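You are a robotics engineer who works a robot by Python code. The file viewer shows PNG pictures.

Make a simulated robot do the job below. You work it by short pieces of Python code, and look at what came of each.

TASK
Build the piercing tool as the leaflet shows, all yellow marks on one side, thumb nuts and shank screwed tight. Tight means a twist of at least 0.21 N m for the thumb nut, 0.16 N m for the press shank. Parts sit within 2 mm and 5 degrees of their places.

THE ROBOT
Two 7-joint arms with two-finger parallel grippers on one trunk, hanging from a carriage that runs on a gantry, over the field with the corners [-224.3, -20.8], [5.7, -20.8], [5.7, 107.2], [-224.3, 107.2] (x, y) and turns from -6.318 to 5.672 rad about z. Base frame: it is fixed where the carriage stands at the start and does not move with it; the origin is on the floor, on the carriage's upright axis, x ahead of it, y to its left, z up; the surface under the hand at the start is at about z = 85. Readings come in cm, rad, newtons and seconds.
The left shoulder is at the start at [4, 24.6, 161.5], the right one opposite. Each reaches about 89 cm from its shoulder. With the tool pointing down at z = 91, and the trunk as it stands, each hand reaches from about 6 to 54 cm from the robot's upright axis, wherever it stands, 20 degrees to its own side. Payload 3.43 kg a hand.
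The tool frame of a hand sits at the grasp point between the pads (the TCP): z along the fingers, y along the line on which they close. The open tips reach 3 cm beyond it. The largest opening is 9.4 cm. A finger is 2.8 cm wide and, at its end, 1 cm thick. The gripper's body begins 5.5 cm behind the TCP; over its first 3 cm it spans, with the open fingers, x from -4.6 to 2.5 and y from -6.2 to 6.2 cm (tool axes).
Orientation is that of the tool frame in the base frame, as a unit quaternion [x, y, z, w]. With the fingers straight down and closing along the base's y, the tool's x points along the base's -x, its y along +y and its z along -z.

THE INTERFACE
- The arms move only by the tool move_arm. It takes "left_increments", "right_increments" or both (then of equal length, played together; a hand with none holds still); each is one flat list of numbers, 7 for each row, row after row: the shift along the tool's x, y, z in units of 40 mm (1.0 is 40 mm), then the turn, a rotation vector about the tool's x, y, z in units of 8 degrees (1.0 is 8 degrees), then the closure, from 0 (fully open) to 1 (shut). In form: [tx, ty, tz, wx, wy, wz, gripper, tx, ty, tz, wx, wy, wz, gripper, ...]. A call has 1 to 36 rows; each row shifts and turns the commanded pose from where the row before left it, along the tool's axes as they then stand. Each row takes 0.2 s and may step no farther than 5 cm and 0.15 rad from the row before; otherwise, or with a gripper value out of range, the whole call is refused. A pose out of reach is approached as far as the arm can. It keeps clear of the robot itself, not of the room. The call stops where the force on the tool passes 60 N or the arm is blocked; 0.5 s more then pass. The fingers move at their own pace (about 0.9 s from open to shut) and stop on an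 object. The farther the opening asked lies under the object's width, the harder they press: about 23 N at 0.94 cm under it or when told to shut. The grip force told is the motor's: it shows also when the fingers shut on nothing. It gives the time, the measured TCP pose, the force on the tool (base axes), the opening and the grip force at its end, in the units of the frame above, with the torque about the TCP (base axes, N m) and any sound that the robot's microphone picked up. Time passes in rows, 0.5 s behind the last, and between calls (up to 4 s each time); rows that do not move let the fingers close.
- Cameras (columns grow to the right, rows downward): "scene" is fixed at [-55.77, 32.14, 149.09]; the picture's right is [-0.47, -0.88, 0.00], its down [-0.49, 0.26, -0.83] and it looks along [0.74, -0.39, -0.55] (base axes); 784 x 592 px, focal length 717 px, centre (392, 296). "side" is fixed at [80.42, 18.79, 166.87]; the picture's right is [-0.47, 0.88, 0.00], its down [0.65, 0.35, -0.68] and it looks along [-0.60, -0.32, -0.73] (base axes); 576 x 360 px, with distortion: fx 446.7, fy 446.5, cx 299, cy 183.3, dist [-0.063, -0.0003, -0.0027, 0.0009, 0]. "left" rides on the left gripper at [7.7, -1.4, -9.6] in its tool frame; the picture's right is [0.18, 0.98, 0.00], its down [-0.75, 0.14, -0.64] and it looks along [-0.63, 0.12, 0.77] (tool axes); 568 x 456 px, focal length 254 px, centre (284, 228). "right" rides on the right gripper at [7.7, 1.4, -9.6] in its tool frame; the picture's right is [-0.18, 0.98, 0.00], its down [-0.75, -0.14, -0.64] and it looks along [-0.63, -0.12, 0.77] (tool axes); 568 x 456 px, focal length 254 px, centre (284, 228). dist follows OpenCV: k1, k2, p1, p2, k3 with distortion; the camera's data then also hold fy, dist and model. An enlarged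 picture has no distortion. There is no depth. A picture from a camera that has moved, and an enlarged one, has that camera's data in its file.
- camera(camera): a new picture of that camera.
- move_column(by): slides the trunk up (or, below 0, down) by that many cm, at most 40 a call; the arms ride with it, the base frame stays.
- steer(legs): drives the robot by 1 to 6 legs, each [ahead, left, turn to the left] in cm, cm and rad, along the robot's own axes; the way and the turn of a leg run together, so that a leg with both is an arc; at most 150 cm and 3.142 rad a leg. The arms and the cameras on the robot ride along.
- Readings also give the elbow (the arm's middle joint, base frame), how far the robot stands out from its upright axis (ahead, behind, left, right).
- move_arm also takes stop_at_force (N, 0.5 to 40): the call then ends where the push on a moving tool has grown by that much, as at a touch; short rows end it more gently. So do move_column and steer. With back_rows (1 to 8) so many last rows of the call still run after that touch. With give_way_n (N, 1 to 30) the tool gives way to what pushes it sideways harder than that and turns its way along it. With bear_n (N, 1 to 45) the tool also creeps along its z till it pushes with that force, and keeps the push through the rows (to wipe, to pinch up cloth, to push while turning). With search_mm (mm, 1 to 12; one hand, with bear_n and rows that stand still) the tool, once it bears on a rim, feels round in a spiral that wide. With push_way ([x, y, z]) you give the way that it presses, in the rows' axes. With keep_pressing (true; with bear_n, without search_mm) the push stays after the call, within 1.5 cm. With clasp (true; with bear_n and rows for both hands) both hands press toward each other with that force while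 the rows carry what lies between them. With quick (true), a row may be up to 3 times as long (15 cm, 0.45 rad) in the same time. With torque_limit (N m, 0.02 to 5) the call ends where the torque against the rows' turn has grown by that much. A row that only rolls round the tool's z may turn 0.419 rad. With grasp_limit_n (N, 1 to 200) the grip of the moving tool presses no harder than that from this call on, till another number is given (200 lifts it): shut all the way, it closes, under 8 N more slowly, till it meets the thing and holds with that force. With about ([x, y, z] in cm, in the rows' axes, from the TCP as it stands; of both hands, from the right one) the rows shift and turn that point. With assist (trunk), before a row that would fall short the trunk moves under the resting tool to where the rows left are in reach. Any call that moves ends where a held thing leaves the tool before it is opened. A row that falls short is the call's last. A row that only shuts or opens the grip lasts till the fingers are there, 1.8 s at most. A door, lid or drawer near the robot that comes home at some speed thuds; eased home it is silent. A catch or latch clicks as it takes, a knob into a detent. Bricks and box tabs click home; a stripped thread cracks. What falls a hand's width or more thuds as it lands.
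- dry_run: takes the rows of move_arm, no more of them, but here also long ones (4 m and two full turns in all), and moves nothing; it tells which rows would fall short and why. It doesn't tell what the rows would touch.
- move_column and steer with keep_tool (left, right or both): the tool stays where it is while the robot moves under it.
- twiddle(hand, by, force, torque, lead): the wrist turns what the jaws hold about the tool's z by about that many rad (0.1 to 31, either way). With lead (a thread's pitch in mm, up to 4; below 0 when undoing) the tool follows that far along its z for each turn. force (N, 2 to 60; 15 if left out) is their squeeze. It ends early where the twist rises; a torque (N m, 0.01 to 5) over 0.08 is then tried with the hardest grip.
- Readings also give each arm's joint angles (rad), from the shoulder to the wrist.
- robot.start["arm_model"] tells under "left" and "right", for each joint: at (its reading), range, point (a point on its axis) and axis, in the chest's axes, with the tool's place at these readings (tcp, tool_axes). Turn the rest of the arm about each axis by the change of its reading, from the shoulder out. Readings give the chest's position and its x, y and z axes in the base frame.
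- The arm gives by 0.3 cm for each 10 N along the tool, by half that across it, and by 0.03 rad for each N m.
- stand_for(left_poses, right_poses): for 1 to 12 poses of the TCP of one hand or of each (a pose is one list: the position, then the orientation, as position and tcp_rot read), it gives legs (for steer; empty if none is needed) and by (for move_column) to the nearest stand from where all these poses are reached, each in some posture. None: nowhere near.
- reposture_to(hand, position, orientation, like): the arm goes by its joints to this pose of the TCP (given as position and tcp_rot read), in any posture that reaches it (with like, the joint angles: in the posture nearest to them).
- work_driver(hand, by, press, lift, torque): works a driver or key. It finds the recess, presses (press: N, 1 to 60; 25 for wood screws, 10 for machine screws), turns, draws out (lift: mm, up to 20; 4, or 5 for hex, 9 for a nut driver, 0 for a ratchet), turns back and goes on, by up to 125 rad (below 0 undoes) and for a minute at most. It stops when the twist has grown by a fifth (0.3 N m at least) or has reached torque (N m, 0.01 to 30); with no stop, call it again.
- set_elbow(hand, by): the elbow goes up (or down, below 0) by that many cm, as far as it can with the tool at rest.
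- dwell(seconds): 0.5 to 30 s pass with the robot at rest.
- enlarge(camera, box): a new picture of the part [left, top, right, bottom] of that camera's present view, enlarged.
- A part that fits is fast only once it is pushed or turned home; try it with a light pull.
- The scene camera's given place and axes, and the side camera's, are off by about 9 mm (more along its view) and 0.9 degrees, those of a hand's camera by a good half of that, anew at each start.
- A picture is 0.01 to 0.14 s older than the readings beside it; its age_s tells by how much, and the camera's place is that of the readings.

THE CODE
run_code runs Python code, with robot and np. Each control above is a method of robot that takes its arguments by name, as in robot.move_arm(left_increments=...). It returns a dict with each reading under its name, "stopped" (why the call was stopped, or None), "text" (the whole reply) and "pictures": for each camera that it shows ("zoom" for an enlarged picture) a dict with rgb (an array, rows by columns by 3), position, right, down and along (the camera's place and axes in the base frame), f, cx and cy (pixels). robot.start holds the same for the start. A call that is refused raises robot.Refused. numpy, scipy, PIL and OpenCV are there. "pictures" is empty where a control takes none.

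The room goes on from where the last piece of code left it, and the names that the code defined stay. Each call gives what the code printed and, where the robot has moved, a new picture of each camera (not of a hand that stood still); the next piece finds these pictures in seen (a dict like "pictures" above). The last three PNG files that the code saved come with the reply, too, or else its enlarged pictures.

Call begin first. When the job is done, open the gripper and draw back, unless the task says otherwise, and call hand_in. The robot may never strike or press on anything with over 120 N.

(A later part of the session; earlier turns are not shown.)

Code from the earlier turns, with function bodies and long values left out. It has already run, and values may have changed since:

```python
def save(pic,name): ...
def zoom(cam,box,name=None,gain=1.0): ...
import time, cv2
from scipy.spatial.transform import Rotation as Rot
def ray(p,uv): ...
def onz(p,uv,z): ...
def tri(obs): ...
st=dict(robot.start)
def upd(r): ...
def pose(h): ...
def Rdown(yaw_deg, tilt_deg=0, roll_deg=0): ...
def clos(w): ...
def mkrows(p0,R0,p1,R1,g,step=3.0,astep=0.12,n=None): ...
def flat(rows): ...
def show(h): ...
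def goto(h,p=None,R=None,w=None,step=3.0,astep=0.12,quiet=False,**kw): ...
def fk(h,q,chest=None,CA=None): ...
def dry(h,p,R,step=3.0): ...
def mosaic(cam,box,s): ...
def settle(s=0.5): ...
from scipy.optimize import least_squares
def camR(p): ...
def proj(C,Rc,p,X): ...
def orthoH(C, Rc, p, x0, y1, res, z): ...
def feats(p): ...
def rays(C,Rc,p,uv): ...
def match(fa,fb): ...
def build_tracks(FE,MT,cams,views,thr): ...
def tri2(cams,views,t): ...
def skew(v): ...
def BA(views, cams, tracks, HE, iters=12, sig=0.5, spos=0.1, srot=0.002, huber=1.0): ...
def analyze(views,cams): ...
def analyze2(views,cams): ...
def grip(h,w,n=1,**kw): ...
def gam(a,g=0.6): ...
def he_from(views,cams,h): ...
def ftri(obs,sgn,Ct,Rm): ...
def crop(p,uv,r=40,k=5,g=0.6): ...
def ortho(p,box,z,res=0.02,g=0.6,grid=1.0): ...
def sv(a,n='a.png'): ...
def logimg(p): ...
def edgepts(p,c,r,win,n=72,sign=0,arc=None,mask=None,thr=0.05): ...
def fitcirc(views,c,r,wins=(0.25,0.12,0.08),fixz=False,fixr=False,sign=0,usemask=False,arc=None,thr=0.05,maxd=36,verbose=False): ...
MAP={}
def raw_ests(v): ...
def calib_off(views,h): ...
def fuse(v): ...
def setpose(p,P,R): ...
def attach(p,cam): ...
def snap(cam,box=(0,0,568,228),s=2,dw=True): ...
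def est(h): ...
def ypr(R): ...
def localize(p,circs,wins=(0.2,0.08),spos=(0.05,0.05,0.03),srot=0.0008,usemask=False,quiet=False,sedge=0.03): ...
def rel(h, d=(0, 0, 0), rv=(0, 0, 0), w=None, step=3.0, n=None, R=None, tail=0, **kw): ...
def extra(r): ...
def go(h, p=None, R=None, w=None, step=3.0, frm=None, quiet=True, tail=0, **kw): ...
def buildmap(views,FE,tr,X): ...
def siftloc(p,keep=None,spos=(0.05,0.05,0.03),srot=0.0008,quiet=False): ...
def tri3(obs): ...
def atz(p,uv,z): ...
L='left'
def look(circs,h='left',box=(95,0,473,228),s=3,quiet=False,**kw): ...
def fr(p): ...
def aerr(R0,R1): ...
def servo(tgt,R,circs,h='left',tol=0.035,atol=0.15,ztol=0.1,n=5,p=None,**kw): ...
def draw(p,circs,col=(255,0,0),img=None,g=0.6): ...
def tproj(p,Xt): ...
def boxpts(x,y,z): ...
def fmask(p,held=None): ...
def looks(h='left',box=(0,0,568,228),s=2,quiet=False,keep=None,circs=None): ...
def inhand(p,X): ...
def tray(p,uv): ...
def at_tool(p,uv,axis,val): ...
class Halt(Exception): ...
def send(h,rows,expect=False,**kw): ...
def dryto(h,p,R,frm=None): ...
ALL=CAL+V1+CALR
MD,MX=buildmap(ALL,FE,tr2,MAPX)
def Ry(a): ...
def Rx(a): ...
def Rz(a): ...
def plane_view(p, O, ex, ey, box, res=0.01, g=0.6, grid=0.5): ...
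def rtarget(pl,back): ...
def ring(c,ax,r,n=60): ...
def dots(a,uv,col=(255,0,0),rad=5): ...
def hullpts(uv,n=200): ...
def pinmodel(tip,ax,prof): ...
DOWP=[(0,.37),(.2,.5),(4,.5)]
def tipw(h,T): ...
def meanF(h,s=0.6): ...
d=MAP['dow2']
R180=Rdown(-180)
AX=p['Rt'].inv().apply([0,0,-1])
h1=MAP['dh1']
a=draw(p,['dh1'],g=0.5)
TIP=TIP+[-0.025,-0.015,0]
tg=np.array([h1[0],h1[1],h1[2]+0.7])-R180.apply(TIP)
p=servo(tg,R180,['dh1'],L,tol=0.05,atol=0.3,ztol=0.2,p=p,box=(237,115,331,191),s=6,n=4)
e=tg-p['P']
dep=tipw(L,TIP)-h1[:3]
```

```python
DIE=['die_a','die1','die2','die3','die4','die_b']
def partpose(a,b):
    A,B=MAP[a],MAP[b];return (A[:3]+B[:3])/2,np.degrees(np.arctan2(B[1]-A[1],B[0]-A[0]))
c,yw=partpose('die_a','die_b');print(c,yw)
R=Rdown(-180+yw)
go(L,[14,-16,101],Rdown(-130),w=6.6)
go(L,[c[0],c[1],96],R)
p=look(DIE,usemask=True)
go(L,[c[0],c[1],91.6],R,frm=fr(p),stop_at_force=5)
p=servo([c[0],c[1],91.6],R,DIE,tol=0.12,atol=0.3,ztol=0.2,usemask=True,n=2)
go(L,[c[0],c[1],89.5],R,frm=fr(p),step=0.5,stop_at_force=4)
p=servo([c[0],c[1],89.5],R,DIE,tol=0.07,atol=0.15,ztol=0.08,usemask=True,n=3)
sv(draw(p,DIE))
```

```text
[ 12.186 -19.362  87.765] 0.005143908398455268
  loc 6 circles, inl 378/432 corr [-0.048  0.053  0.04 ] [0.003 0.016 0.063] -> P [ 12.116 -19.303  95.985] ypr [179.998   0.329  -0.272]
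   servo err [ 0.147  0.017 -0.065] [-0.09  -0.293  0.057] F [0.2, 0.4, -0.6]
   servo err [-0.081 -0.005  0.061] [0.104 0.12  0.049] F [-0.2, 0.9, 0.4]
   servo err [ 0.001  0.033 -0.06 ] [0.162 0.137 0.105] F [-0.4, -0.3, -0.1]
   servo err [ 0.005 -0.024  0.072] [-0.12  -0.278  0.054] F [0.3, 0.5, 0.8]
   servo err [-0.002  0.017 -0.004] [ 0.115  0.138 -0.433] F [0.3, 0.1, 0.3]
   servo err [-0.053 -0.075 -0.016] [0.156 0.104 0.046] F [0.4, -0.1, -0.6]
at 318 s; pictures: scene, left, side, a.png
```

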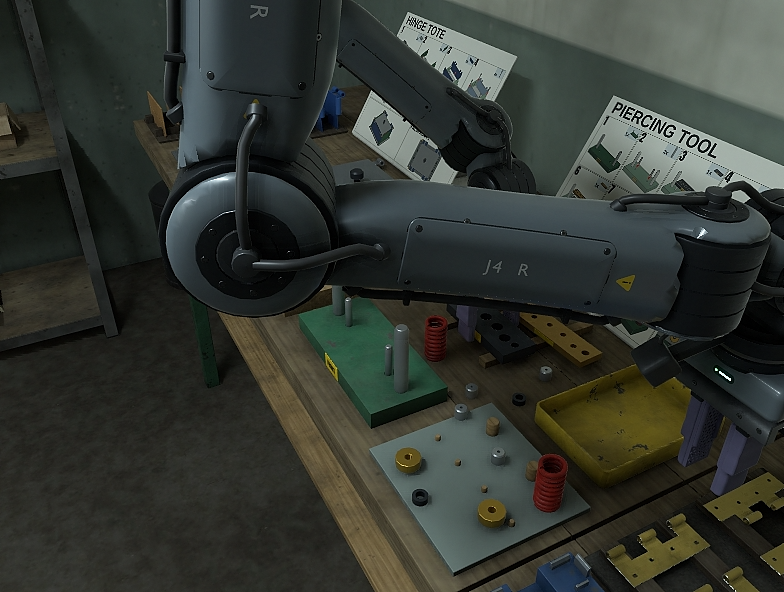

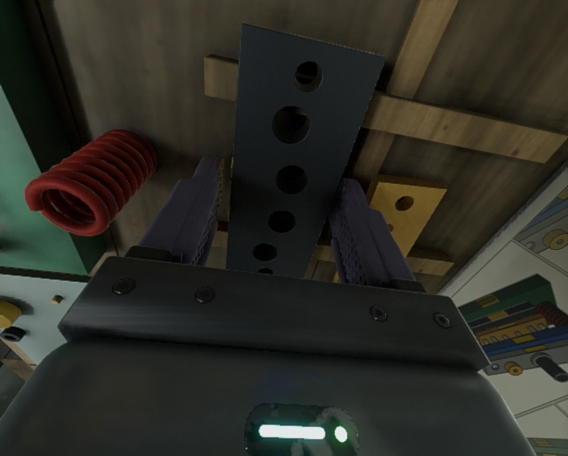

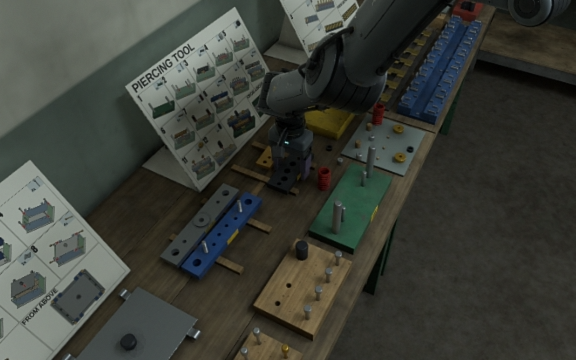

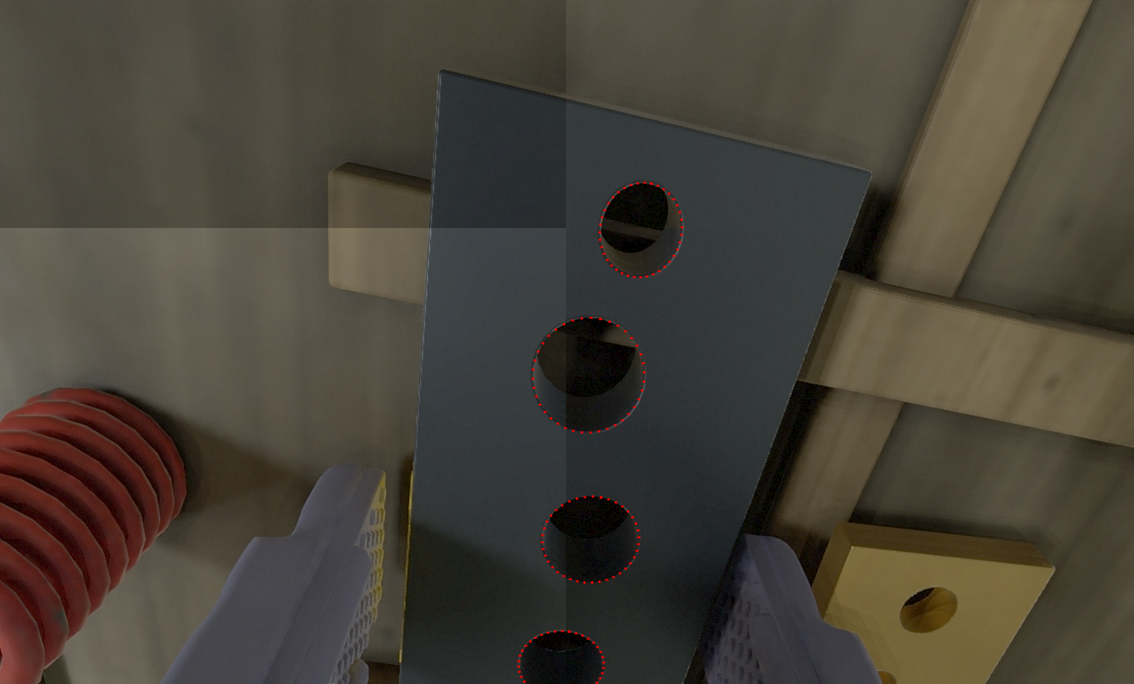

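```python
def local_circs(names,a,b):
    c,yw=partpose(a,b);return [np.r_[Rz(-yw).apply(MAP[k][:3]-c)*[1,1,0],MAP[k][3]] for k in names]
def ringpts(p,c,Rp,r,win,n=72,mask=None,thr=0.05):
    q=dict(p);q['_L']=logimg(p);q['C']=Rp.inv().apply(p['C']-c);q['R']=Rp.inv().as_matrix()@p['R']
    return edgepts(q,np.zeros(3),r,win,n,mask=mask,thr=thr)
def fitpart(p,LC,c0,R0,spos=(.3,.3,.05),srot=(.004,.004,.02),wins=(.2,.08),usemask=True,quiet=False):
    x=np.zeros(6);m=fmask(p) if usemask else None;c0=np.array(c0,float)
    for win in wins:
        Rp=Rot.from_rotvec(x[3:])*R0;E=[]
        for l in LC:
            e=ringpts(p,c0+x[:3]+Rp.apply(l[:3]),Rp,l[3],min(win,.8*l[3]),mask=m)
            if len(e)>=20:E.append((l,rays(p['C'],p['R'],p,e)))
        def res(y):
            Rp=Rot.from_rotvec(y[3:])*R0;C=Rp.inv().apply(p['C']-c0-y[:3]);o=[]
            for l,d in E:
                d=Rp.inv().apply(d);Q=C+d*((l[2]-C[2])/d[:,2])[:,None];o.append(np.hypot(Q[:,0]-l[0],Q[:,1]-l[1])-l[3])
            return np.concatenate(o)
        k=max(.012,win/6)
        def tot(y):
            r=res(y);r=np.sign(r)*k*np.sqrt(np.log1p((r/k)**2));return np.concatenate([r/.02,y[:3]/spos,y[3:]/srot])
        x=least_squares(tot,x,x_scale=[.05]*3+[.001]*3).x
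    r=res(x)
    if not quiet: print('  part',len(E),'circ inl %d/%d'%((abs(r)<.025).sum(),len(r)),'corr',x[:3],np.degrees(x[3:]))
    return c0+x[:3],Rot.from_rotvec(x[3:])*R0
def world_circs(LC,c,R): return [np.r_[c+R.apply(l[:3]),l[3]] for l in LC]
def tohand(p,c,R): return inhand(p,c),p['Rt'].inv()*R
def toworld(pr,H): return pr[0]+pr[1].apply(H[0]),pr[1]*H[1]
def handfor(c,R,H):
    Rt=R*H[1].inv();return np.array(c)-Rt.apply(H[0]),Rt
LDIE=local_circs(DIE,'die_a','die_b');print(np.array(LDIE))
H=tohand(p,c,Rz(yw))
grip(L,0,2);show(L)
rel(L,(0,0,1.0),step=0.25);print(meanF(L),st['left_wrist_torque'])
p=snap(L,(189,0,378,228),3)
cw,Rw=fitpart(p,LDIE,*toworld(fr(p),H));H=tohand(p,cw,Rw);print(H[0],np.degrees((H[1]*Rdown(-180)).as_rotvec()))
sv(draw(p,world_circs(LDIE,cw,Rw)))
```

```text
[[-6.094  0.    -0.     0.554]
 [-4.095  0.296 -0.     0.836]
 [-1.398 -0.303 -0.     0.836]
 [ 1.399 -0.302 -0.     0.837]
 [ 4.095  0.298  0.     0.836]
 [ 6.094 -0.     0.     0.551]]
left t 319.4 p [ 12.3  -19.25  89.56] ypr [179.885  -0.229   0.   ] F [2.4, 2.1, -0.5] T [-0.16, 0.08, -0.03] w 5.58 gf 23.5 stop None
[ 0.2  0.3 -8. ] [0.0, -0.03, 0.0]
  part 4 circ inl 229/263 corr [-0.026  0.079 -0.02 ] [-0.004  0.1   -0.125]
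[-0.083 -0.009  1.77 ] [ 0.152 -0.204  0.08 ]
at 322 s; pictures: scene, left, side, a.png
```

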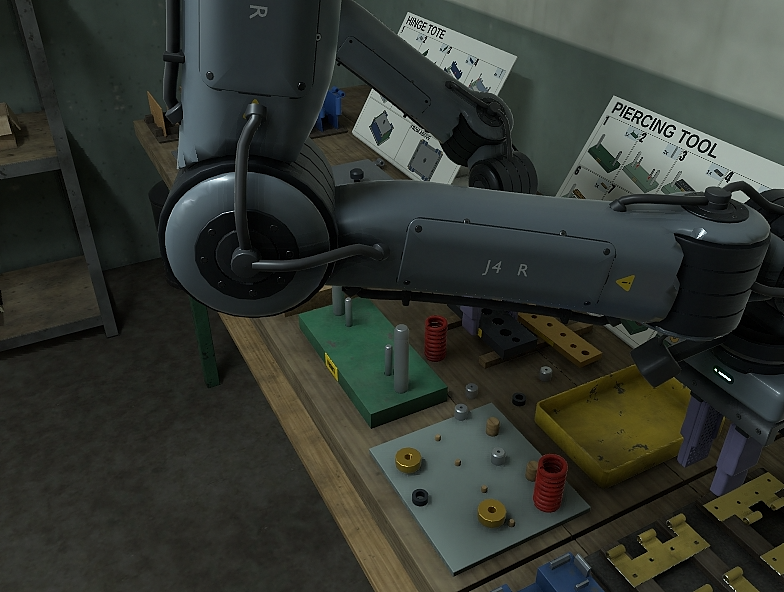

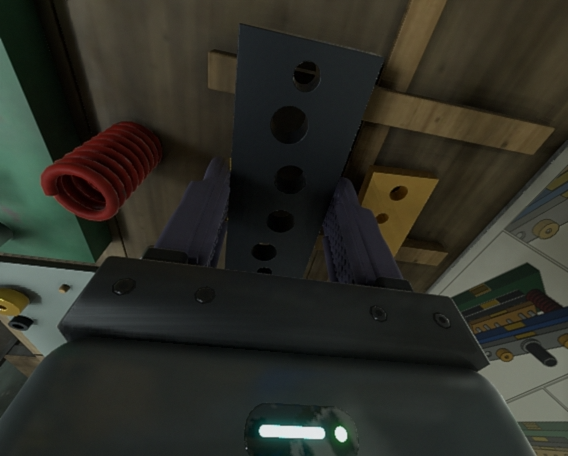

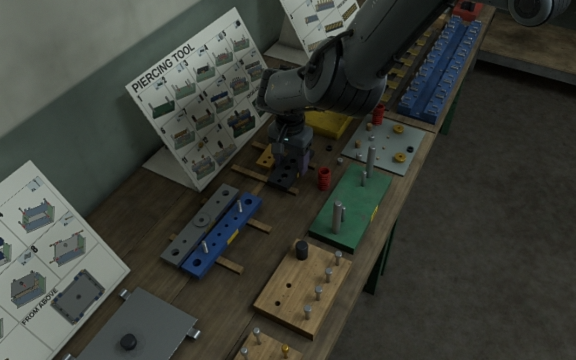

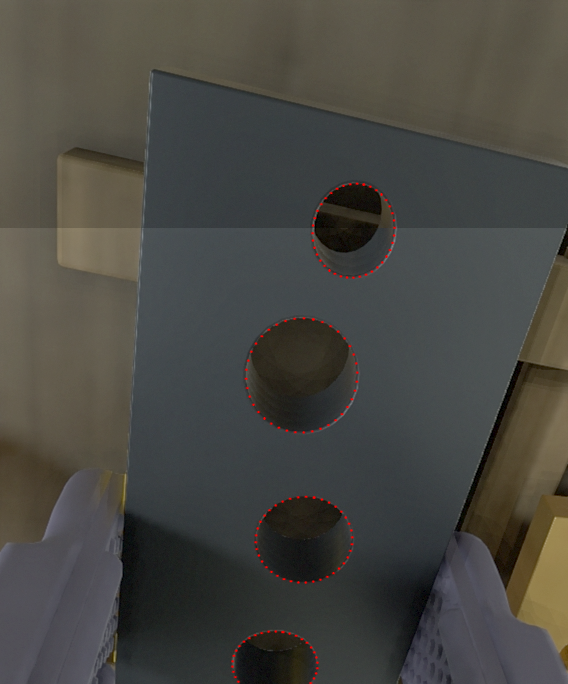

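```python
BC=np.array([15.19,-1.386,87.45]);BYAW=0.0
print(partpose('dh1','dh2'),partpose('dh1top','dh2top'))
DC=np.array([15.175,-1.392,0])
def hand_at(ztop,H,c=None,yaw=0.0): 
    c=DC if c is None else c
    return handfor([c[0],c[1],ztop],Rz(yaw),H)
tg,Rt=hand_at(95.6,H)
go(L,[12.2,-19.3,tg[2]],Rt,step=1.5)
go(L,[tg[0],-11,tg[2]],Rt,step=1.5)
P,_=est(L);print(P,tg)
go(L,tg,Rt,step=1,stop_at_force=5,quiet=False)
keepf=lambda X:~((X[:,0]>4)&(X[:,0]<20)&(X[:,1]<-16)&(X[:,1]>-23)&(X[:,2]>86.5))
p=looks(keep=keepf)
cw,Rw=fitpart(p,LDIE,*toworld(fr(p),H));print(cw,np.degrees(Rw.as_rotvec()),tohand(p,cw,Rw)[0])
sv(draw(p,world_circs(LDIE,cw,Rw)+['dh2top']))
```

```text
(array([15.19 , -1.386, 87.441]), np.float64(-0.025667423574239467)) (array([15.161, -1.4  , 91.943]), np.float64(0.09884304491984605))
[ 15.279 -11.097  97.445] [15.252 -1.396 97.371]
left t 329.8 p [15.17 -1.43 97.38] ypr [-179.656    0.458    0.116] F [-0.7, 0.2, -8.5] T [0.03, -0.02, 0.0] w 5.58 gf 22.6 stop None
  sift 25 med 0.92 corr [-0.04   0.063 -0.029] [-0.006  0.017  0.038] -> P [15.159 -1.364 97.271] ypr [-179.657    0.283    0.131]
  part 4 circ inl 184/263 corr [ 0.004  0.008 -0.006] [ 0.057 -0.252 -0.021]
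[15.089 -1.351 95.494] [ 0.078 -0.332  0.242] [-0.079 -0.017  1.776]
at 330 s; pictures: scene, left, side, a.png
```

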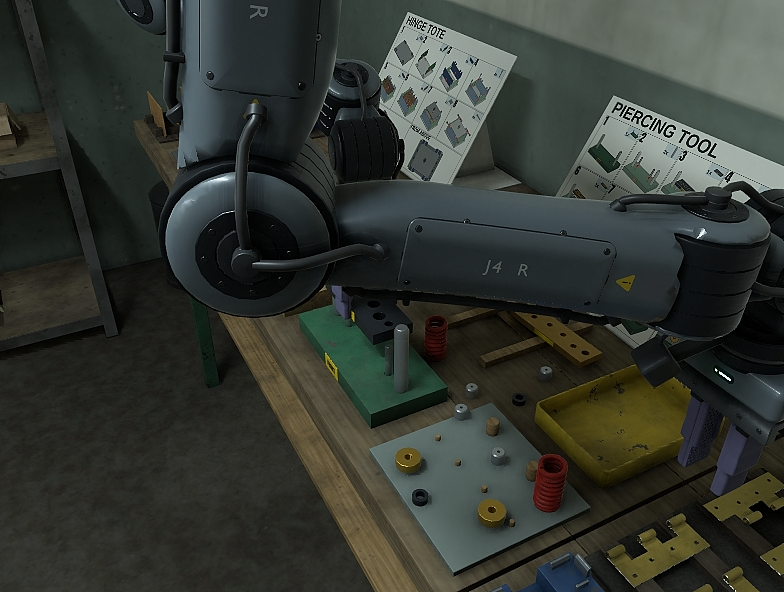

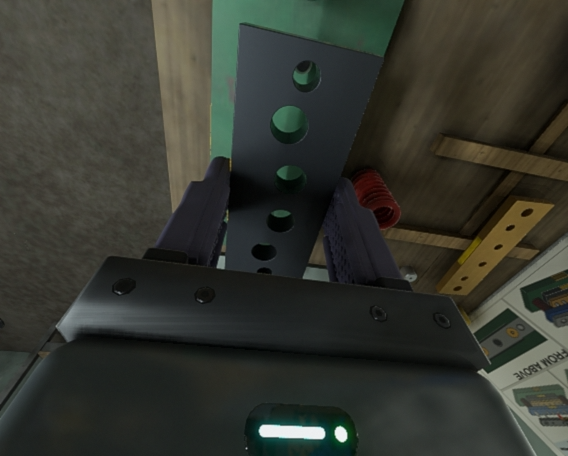

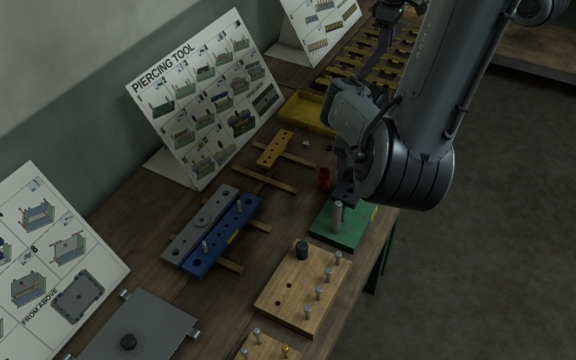

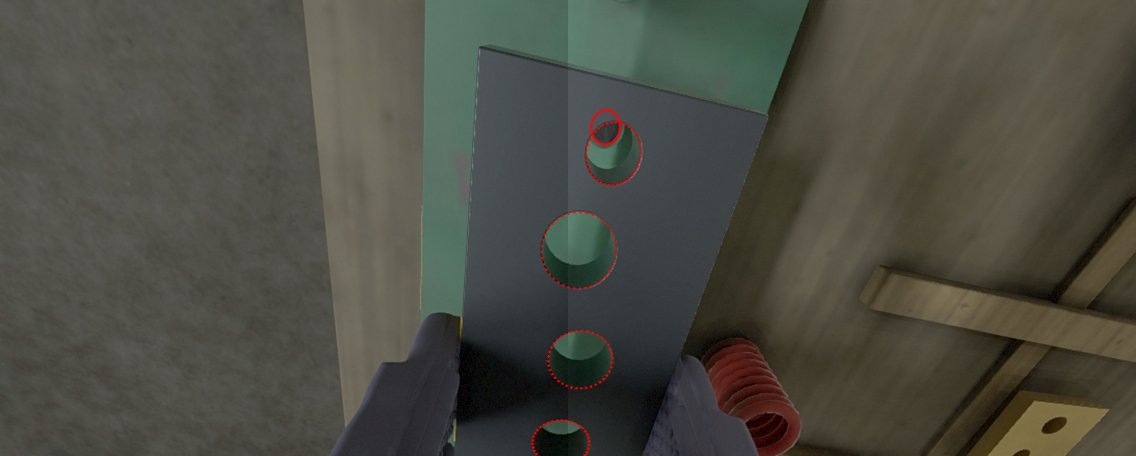

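```python
tg,Rt=hand_at(93.95,H)
go(L,tg,Rt,frm=fr(p),step=0.5,stop_at_force=4)
p=looks(keep=keepf)
z=snap(L,(260,38,354,114),6,dw=False);setpose(z,*fr(p))
cw,Rw=toworld(fr(p),H);print(tg-p['P'],aerr(p['Rt'],Rt))
WC=world_circs(LDIE,cw,Rw)
a=draw(z,[WC[-1],WC[-1]-[0,0,1.6,0]],g=0.5);draw(z,['dh2top'],(255,255,0),a)
print(fitcirc([z],MAP['dh2top'][:3],.368,fixz=True,fixr=True,wins=(.1,.05)),MAP['dh2top'])
sv(a)
```

```text
sift 19 med 0.42 corr [-0.06   0.017  0.   ] [0.005 0.011 0.018] -> P [15.366 -1.337 95.795] ypr [-179.667    0.355    0.118]
[-0.114 -0.06  -0.074] [-0.035  0.151 -0.254]
(array([21.238, -1.403, 91.926,  0.368]), (72, 72, 0.0085)) [21.246 -1.389 91.926  0.371]
at 333 s; pictures: scene, left, side, a.png
```

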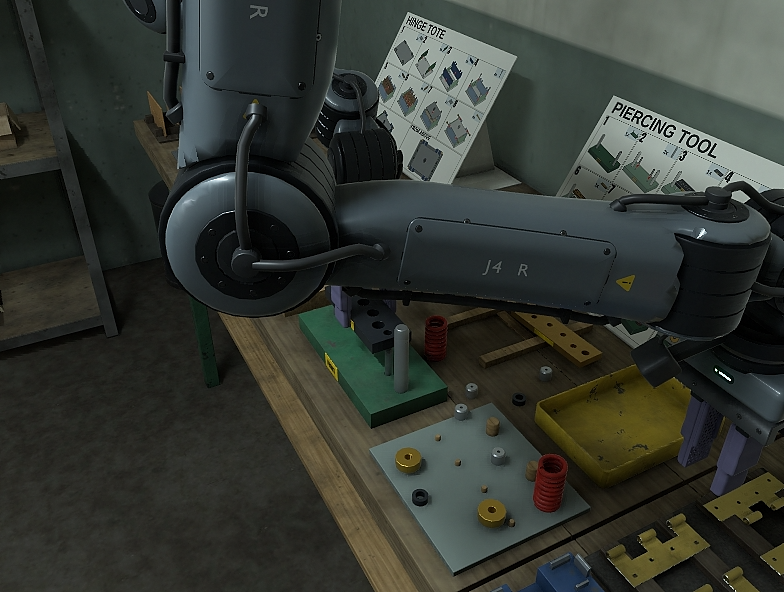

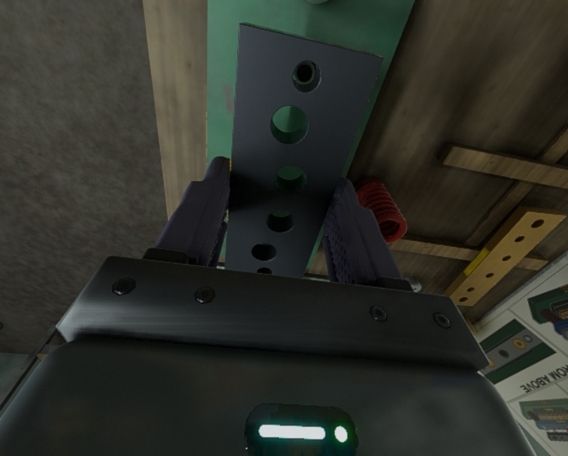

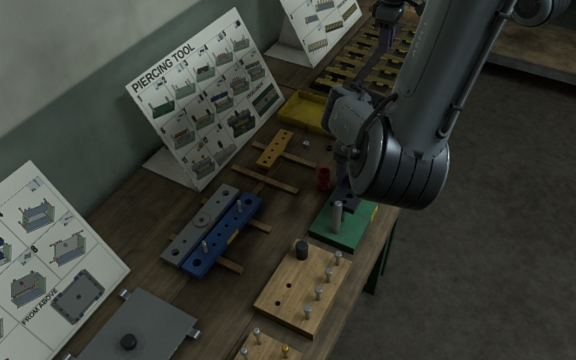

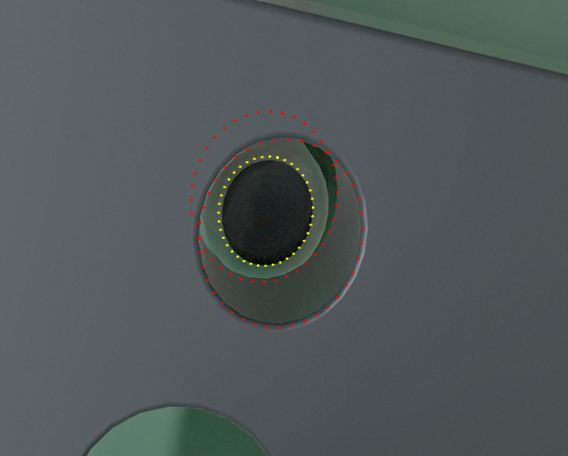

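```python
MAP['dh2top'][3]=.355;MAP['dh1top'][3]=.355
p=servo(tg,Rt,['dh2top'],L,tol=0.05,atol=0.2,ztol=0.2,p=p,box=(260,38,354,114),s=6,n=6,wins=(.1,.04))
def descend(h,dz,step=0.15,f=6,d=(0,0)):
    r=rel(h,(d[0],d[1],-dz),step=step,stop_at_force=f,expect=True);F=meanF(h);P,R=est(h)
    print('  down: stop',bool(r['stopped']),'P',P,'ypr',ypr(R),'F',F,'T',st[h+'_wrist_torque']);return r,P,R
def extra(r):
    keys=('t:','left_','right_','trunk travel','robot x','stands out','chest ','left joints allow','right joints allow')
    for l in r['text'].split('\n'):
        if l.strip() and not l.startswith(keys): print('   >>',l[:48] if 'changed by as much as was asked' in l else l)
r,P,R=descend(L,1.2);print(toworld((P,R),H)[0])
if not r['stopped']:
    r,P,R=descend(L,3.2,0.2);print(toworld((P,R),H)[0])
sv(gam(snap(L,(189,0,378,152),3)['rgb']))
```

```text
servo err [-0.114 -0.06  -0.074] [-0.035  0.151 -0.254] F [0.8, -0.1, -9.4]
   servo err [-0.096 -0.025 -0.03 ] [ 0.394 -0.156  0.223] F [0.3, 0.1, -8.2]
   servo err [ 0.064 -0.005  0.057] [-0.069  0.12   0.294] F [-1.0, 0.6, -8.8]
   servo err [ 0.07  -0.018  0.019] [-0.08   0.153 -0.301] F [0.4, -0.3, -8.7]
   servo err [-0.043  0.     0.017] [ 0.097 -0.378  0.124] F [0.5, 0.1, -8.0]
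   servo err [ 0.013  0.062 -0.036] [-0.147  0.162  0.153] F [0.4, -0.7, -8.7]
   servo err [-0.043  0.003 -0.015] [ 0.129  0.004 -0.305] F [0.7, -0.4, -8.6]
  down: stop False P [15.385 -1.43  94.631] ypr [-179.68     0.195    0.327] F [-0.8 -0.2 -8.3] T [-0.02, 0.01, 0.0]
[15.308 -1.431 92.861]
  down: stop False P [15.288 -1.451 91.355] ypr [-179.698    0.198    0.316] F [ 0.  -0.5 -8.8] T [0.0, 0.0, -0.02]
[15.212 -1.453 89.584]
at 346 s; pictures: scene, left, side, a.png
```

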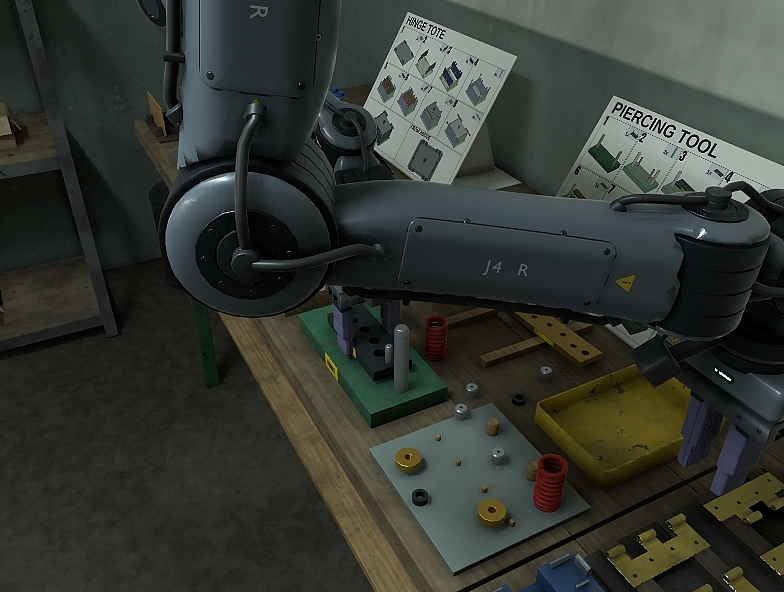

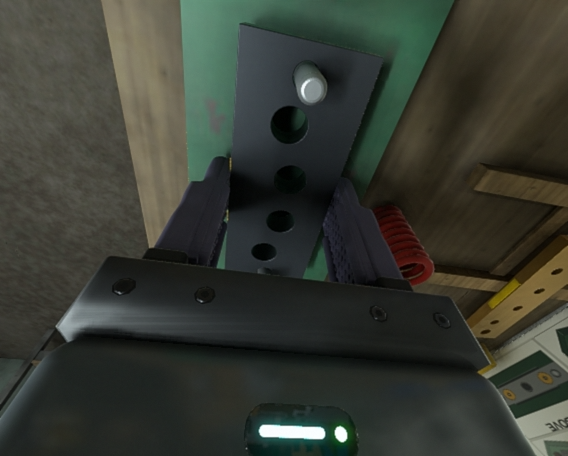

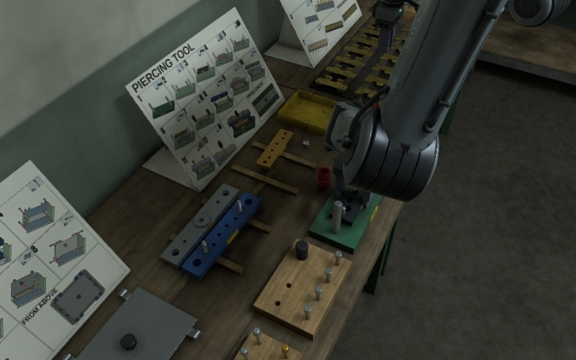

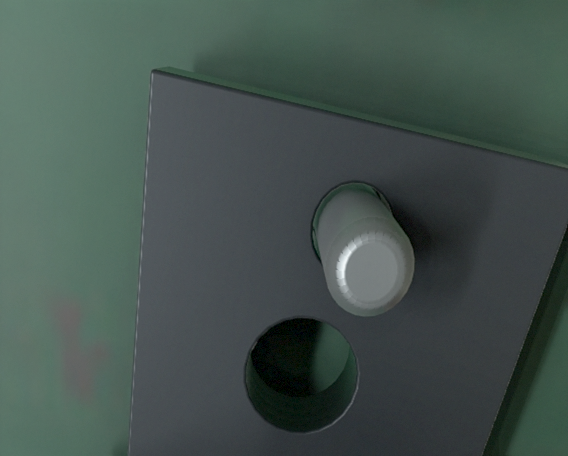

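```python
def servo(tgt,R,circs,h='left',tol=0.04,atol=0.25,ztol=0.15,n=6,p=None,lookf=None,H=None,**kw):
    # tgt: place of the TCP, or with H (a point in the tool frame) of that point. Turns only when needed.
    Hp=np.zeros(3) if H is None else np.array(H,float)
    for i in range(n+1):
        if p is None or i>0: p=look(circs,h,quiet=True,**kw) if lookf is None else lookf()
        e=np.array(tgt)-p['P']-p['Rt'].apply(Hp);a=aerr(p['Rt'],R)
        print('   servo err',e,a)
        rot=np.abs(a).max()>atol
        if (np.hypot(*e[:2])<tol and abs(e[2])<ztol and not rot) or i==n: break
        if rot: go(h,np.array(tgt)-R.apply(Hp),R,frm=fr(p))
        else: rel(h,e,R=p['Rt'])
    return p
r,P,R=descend(L,0.9,0.1,f=7);print(toworld((P,R),H)[0])
grip(L,7.0,2);show(L)
rel(L,(0,0,5),step=1,stop_at_force=5);rel(L,(0,0,6),step=2)
keepf=lambda X:~((X[:,0]>4)&(X[:,0]<20)&(X[:,1]<-16)&(X[:,1]>-23)&(X[:,2]>86.5))
ok=keepf(MX);MX=MX[ok];MD=MD[ok]
go(L,[15,-6,103],Rdown(-120),w=9.4);W=[looks()]
cD,RD=fitpart(W[0],LDIE[1:5],[15.19,-1.39,89.05],Rz(0),spos=(.3,.3,.1));print(cD,np.degrees(RD.as_rotvec()))
go(L,[10,-7,103],Rdown(-90));W.append(looks())
cD,RD=fitpart(W[1],LDIE[1:5],[15.19,-1.39,89.05],Rz(0),spos=(.3,.3,.1));print(cD,np.degrees(RD.as_rotvec()))
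for i in range(4):
    x,q=fitcirc(W,cD+RD.apply(LDIE[i+1][:3]),.836,usemask=True,wins=(.15,.08));MAP['D%d'%(i+1)]=x;print(x,q)
for k,g in {'b1':(-0.8,-6.3,87.2),'b2':(-9.1,-6.2,87.2),'b3':(2.4,-10,86.6),'b4':(1.5,-20.2,86.6)}.items():
    x,q=fitcirc(ALL,g,.6,usemask=True,wins=(.3,.15,.08),maxd=32);MAP[k]=x;print(k,x,q)
    x,q=fitcirc(ALL,x[:3],.19,usemask=True,wins=(.1,.06),maxd=32);MAP[k+'h']=x;print(k,x,q)
sv(draw(W[1],['D1','D2','D3','D4','b1','b2','b3','b4']))
```

```text
>> stopped in row 9 (left hand): the force on the t
  down: stop True P [15.294 -1.328 90.846] ypr [-179.742   -0.013    0.042] F [-0.3 -0.3 -9.3] T [0.02, 0.0, -0.02]
[15.21  -1.321 89.076]
left t 350.3 p [15.23 -1.17 90.77] ypr [-179.886   -0.115    0.114] F [0.2, -0.1, 0.2] T [0.01, -0.01, 0.03] w 7.0 gf 0.0 stop None
  sift 204 med 0.53 corr [-0.063  0.024  0.   ] [0.003 0.001 0.037] -> P [ 15.003  -6.113 102.912] ypr [-120.135    0.244    0.094]
  part 4 circ inl 263/281 corr [-0.012  0.06   0.015] [ 0.024 -0.109  0.227]
[15.178 -1.33  89.065] [ 0.024 -0.109  0.227]
  sift 189 med 0.35 corr [ 0.025 -0.023 -0.038] [ 0.042 -0.017  0.075] -> P [  9.892  -6.951 102.978] ypr [-89.818  -0.34    0.02 ]
  part 4 circ inl 257/276 corr [-0.003  0.067 -0.005] [0.092 0.069 0.277]
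[15.187 -1.323 89.045] [0.092 0.069 0.277]
[11.089 -1.047 89.076  0.837] (134, 142, 0.0057)
[13.782 -1.635 89.068  0.839] (130, 137, 0.0065)
[16.576 -1.622 89.071  0.838] (131, 139, 0.0058)
[19.27  -1.011 89.058  0.839] (139, 139, 0.0062)
b1 [-0.795 -6.32  87.186  0.72 ] (365, 690, 0.0271)
b1 [-0.798 -6.382 87.331  0.193] (686, 686, 0.0058)
b2 [-9.034 -6.171 87.188  0.755] (332, 492, 0.0168)
b2 [-9.078 -6.19  87.321  0.192] (576, 576, 0.0045)
b3 [  2.638 -10.204  86.36    0.771] (688, 907, 0.0155)
b3 [  2.642 -10.221  86.531   0.192] (834, 835, 0.0059)
b4 [  1.343 -20.283  86.613   0.556] (184, 270, 0.0198)
b4 [  1.353 -20.259  86.605   0.129] (374, 434, 0.0109)
at 358 s; pictures: scene, left, side, a.png
```

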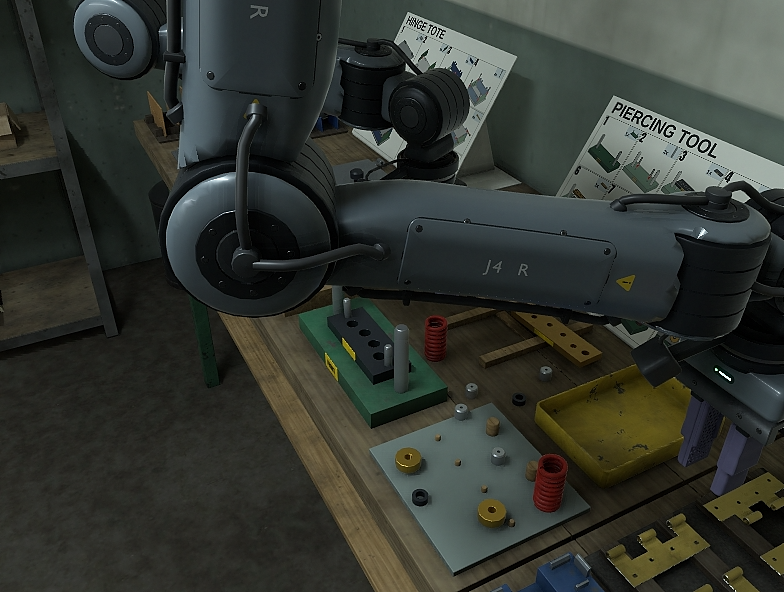

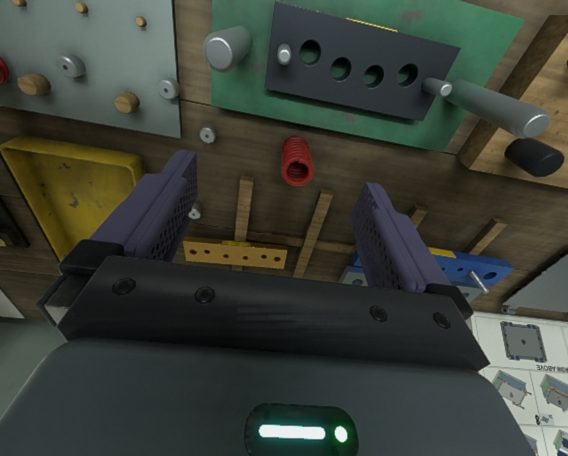

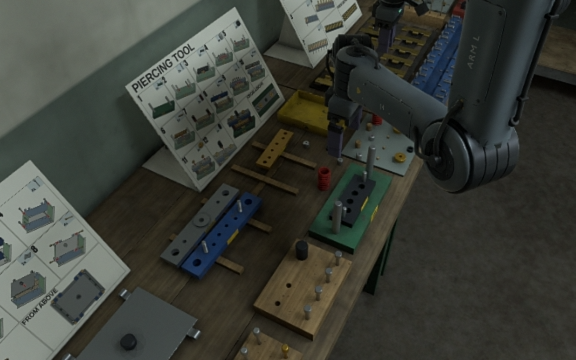

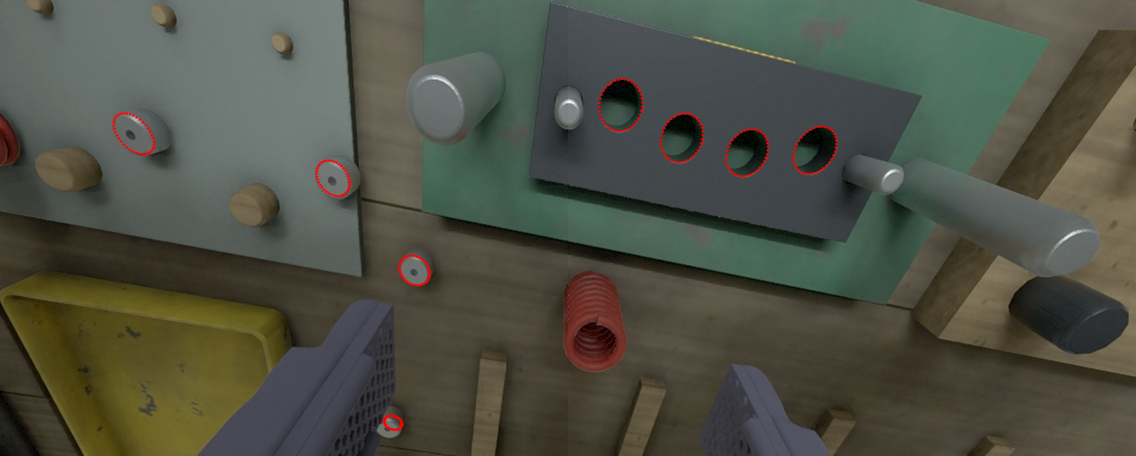

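```python
x,q=fitcirc(ALL,(1.42,-20.3,86.53),.19,usemask=True,wins=(.18,.1,.06),maxd=32,fixz=True,fixr=True);print(x,q);MAP['b4h']=x
ZB=(237,140,331,216)
def approach_round(h,name,yaw,w,engage,xoff=0.0,hover=1.5,box=ZB,s=6,wins=(.15,.06),safe=101,tol=0.05):
    c=MAP[name];R=Rdown(yaw);Hp=np.array([xoff,0,3.0])
    go(h,np.array([c[0],c[1],safe-3])-R.apply(Hp),R,w=w)
    go(h,np.array([c[0],c[1],c[2]+hover+2])-R.apply(Hp),R,stop_at_force=5)
    P,Rt=est(h);rel(h,np.array([c[0],c[1],c[2]+hover])-P-Rt.apply(Hp),R=Rt,stop_at_force=5)
    p=servo([c[0],c[1],c[2]+hover],R,[name],h,tol=0.1,atol=0.3,ztol=0.3,H=Hp,box=box,s=s,wins=wins)
    t=np.array([c[0],c[1],c[2]-engage])
    rel(h,t-p['P']-p['Rt'].apply(Hp),R=p['Rt'],step=0.5,stop_at_force=4)
    p=servo(t,R,[name],h,tol=tol,atol=0.5,ztol=0.07,H=Hp,box=box,s=s,wins=wins,n=4)
    print('  in hand',inhand(p,c[:3]));return p
go(L,[4,-11,102],Rdown(-140))
p=approach_round(L,'b3h',-180,2.8,0.75,xoff=-0.3)
sv(draw(p,['b3h']))
```

```text
[  1.254 -20.325  86.53    0.19 ] (257, 277, 0.0118)
   servo err [ 0.079 -0.046  0.006] [-0.256 -0.057 -0.067]
   servo err [ 0.022  0.007 -0.028] [-0.296 -0.068 -0.089]
  in hand [-0.279 -0.011  2.278]
at 370 s; pictures: scene, left, side, a.png
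```

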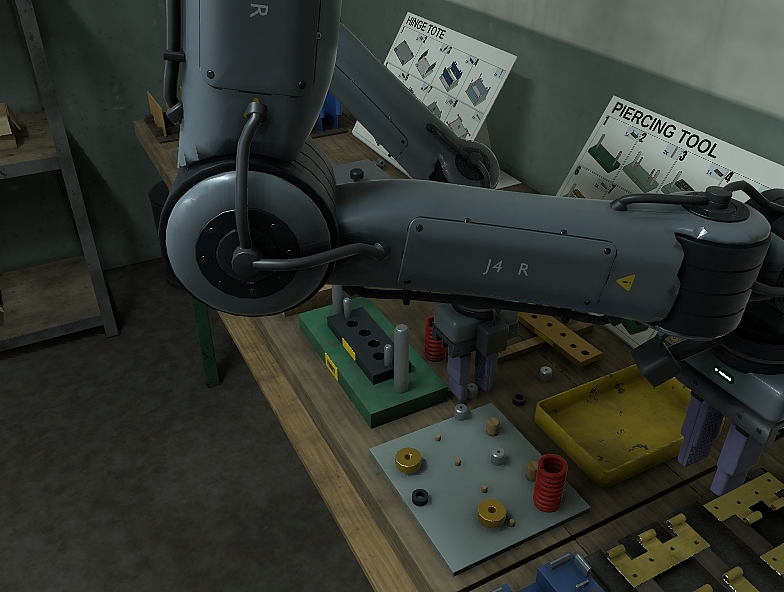

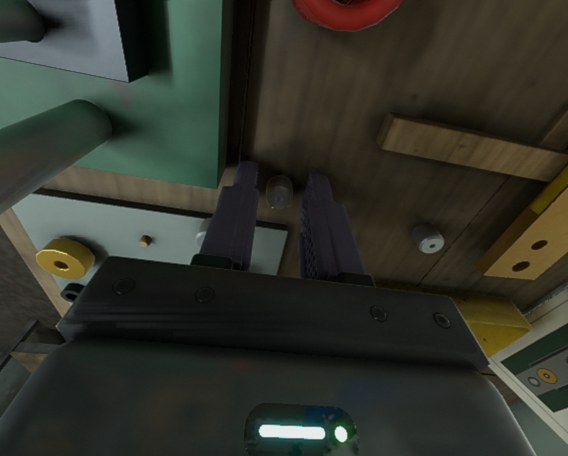

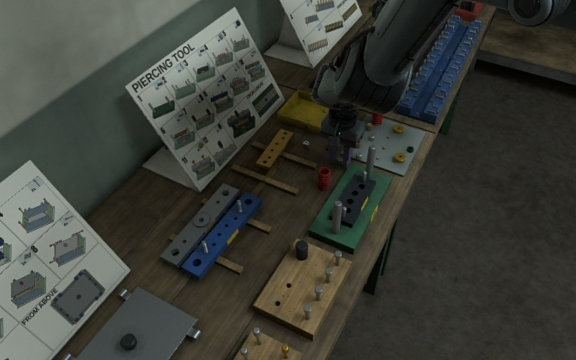

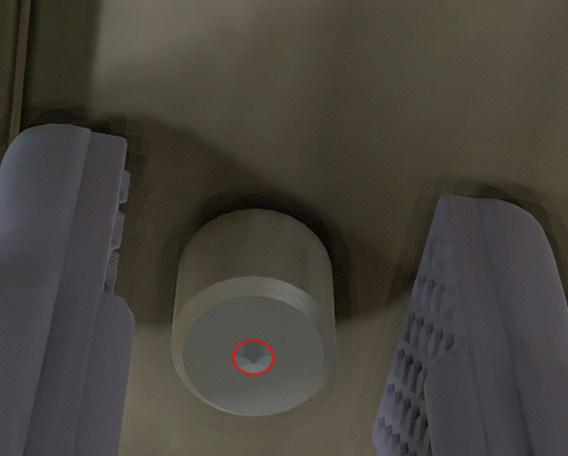

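```python
def handview(p):
    # the same picture with the hand at the origin, pointing straight down (Rdown(0))
    q=dict(p);setpose(q,np.zeros(3),Rdown(0));return q
def held_circle(p,Ht,r,wins=(.12,.05),fixr=True,**kw):
    q=handview(p);x,qq=fitcirc([q],Rdown(0).apply(Ht),r,fixz=True,fixr=fixr,wins=wins,**kw)
    return Rdown(0).inv().apply(x[:3]),x[3],qq
def close_and_lift(h,p,name,lift=1.5,box=ZB,s=6):
    Ht=inhand(p,MAP[name][:3]);grip(h,0,2);show(h)
    rel(h,(0,0,lift),step=0.5)
    p=snap(h,box,s);Ht2,r,q=held_circle(p,Ht*[1,0,1],MAP[name][3]);print('  held',Ht2,'was',Ht,q,'w',st[h+'_grip_width']);return Ht2,p
Ht,p1=close_and_lift(L,p,'b3h')
HB=Ht+[0,0,1.56]
go(L,[3,-10.3,98],R180)
go(L,[13,-8,98],R180);go(L,[13,-1.2,98],R180,stop_at_force=4)
t=MAP['D1'][:3]
go(L,t+[0,0,1.5]-R180.apply(HB),R180,stop_at_force=4,step=1)
BX=(213,60,355,200)
p=look(['D2','D3','D4'],box=BX,s=4,usemask=True)
BUTP=[(0,.66),(.15,.8),(1.4,.8),(1.56,.66)]
a=draw(p,['D1','D2','D3','D4']);dots(a,hullpts(tproj(p,pinmodel(HB,[0,0,1],BUTP)),80),(255,255,0),4);sv(a);sv(draw(handview(p1),[np.r_[Rdown(0).apply(Ht),.19]]),'b.png')
```

```text
left t 370.6 p [  3.03 -10.07  88.8 ] ypr [-179.885   -0.       0.344] F [0.2, 0.5, 0.4] T [0.0, 0.0, 0.03] w 1.47 gf 22.8 stop None
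  held [-0.248 -0.007  2.278] was [-0.279 -0.011  2.278] (59, 59, 0.0048) w 1.47
  loc 2 circles, inl 121/142 corr [0.015 0.099 0.011] [0.006 0.002 0.013] -> P [11.411 -1.153 94.421] ypr [-179.945    0.205    0.075]
at 380 s; pictures: scene, left, side, a.png, b.png
```

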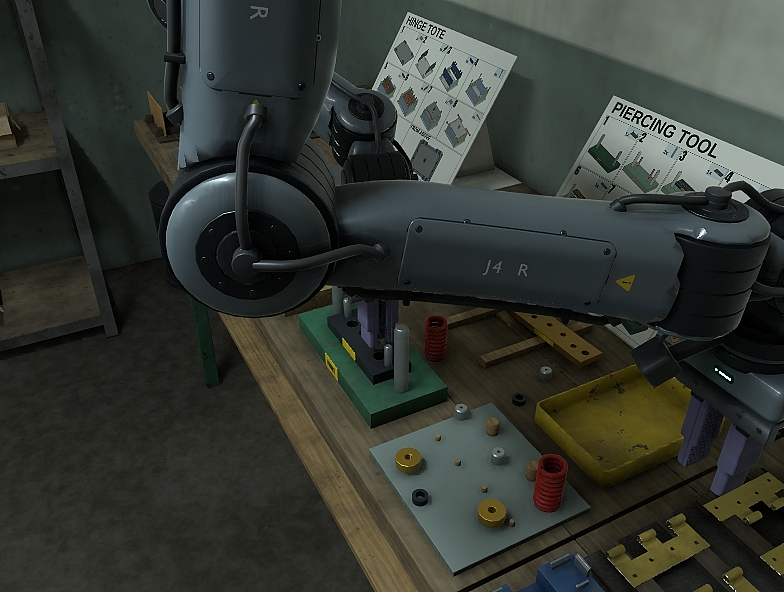

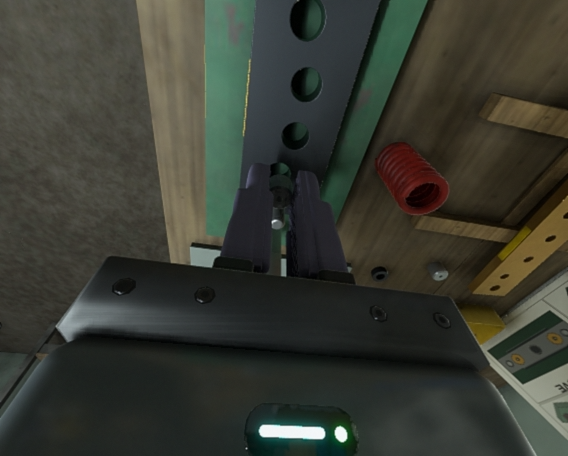

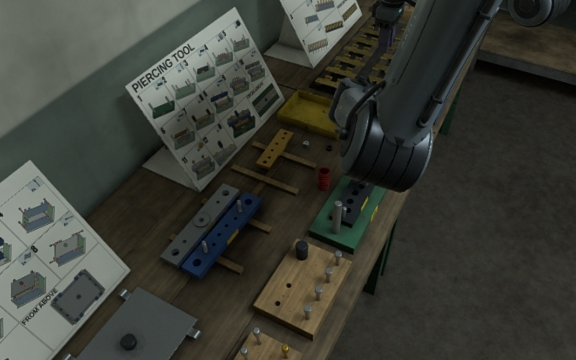

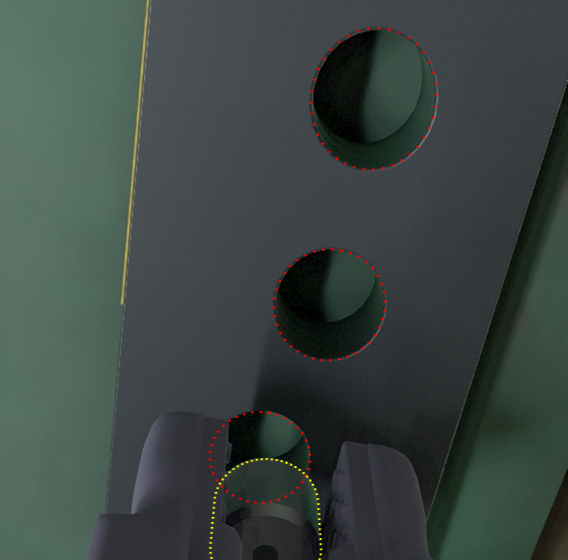

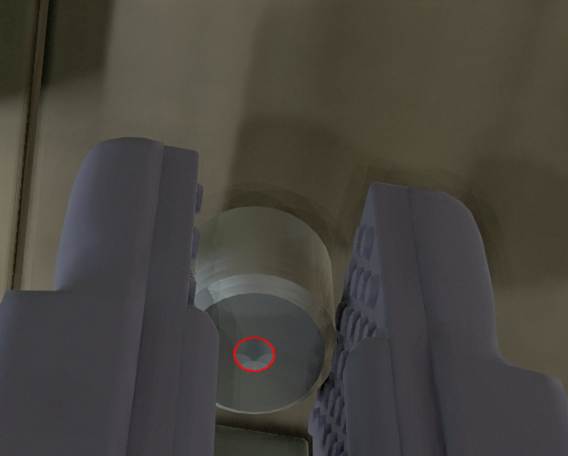

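```python
def insert(h,t,R,HB,circs,depth,box=BX,s=4,p=None,above=0.3,tol=0.045,f=5,**kw):
    t=np.array(t[:3]);p=servo(t+[0,0,above],R,circs,h,tol=tol,atol=0.45,ztol=0.12,H=HB,box=box,s=s,p=p,usemask=True,**kw)
    z0=(p['P']+p['Rt'].apply(HB))[2]-t[2]
    r,P,Rt=descend(h,z0+depth,0.1,f=f);e=P+Rt.apply(HB)-t;print('  bottom rel. to mouth',e);return r,e
r,e=insert(L,t,R180,HB,['D2','D3','D4'],0.68,p=p)
if e[2]<-0.5:
    grip(L,2.4,2);rel(L,(0,0,1.5),step=.5,stop_at_force=4)
p=look(['D2','D3','D4'],box=BX,s=4,usemask=True)
sv(draw(p,['D1',np.r_[t,.19]]))
```

```text
servo err [-0.088  0.105 -1.206] [ 0.075  0.205 -0.055]
   servo err [ 0.017 -0.148 -0.036] [ 0.095  0.223 -0.018]
   servo err [-0.057  0.059 -0.007] [ 0.086  0.236 -0.046]
   servo err [0.037 0.01  0.007] [ 0.129  0.239 -0.04 ]
  down: stop False P [11.3   -1.138 92.2  ] ypr [-179.969    0.241    0.147] F [ 0.8  0.4 -0.7] T [-0.05, -0.01, -0.01]
  bottom rel. to mouth [-0.021 -0.094 -0.715]
  loc 2 circles, inl 128/144 corr [0.002 0.101 0.013] [0.005 0.002 0.014] -> P [11.265 -1.059 93.658] ypr [-179.942    0.279    0.137]
at 388 s; pictures: scene, left, side, a.png
```

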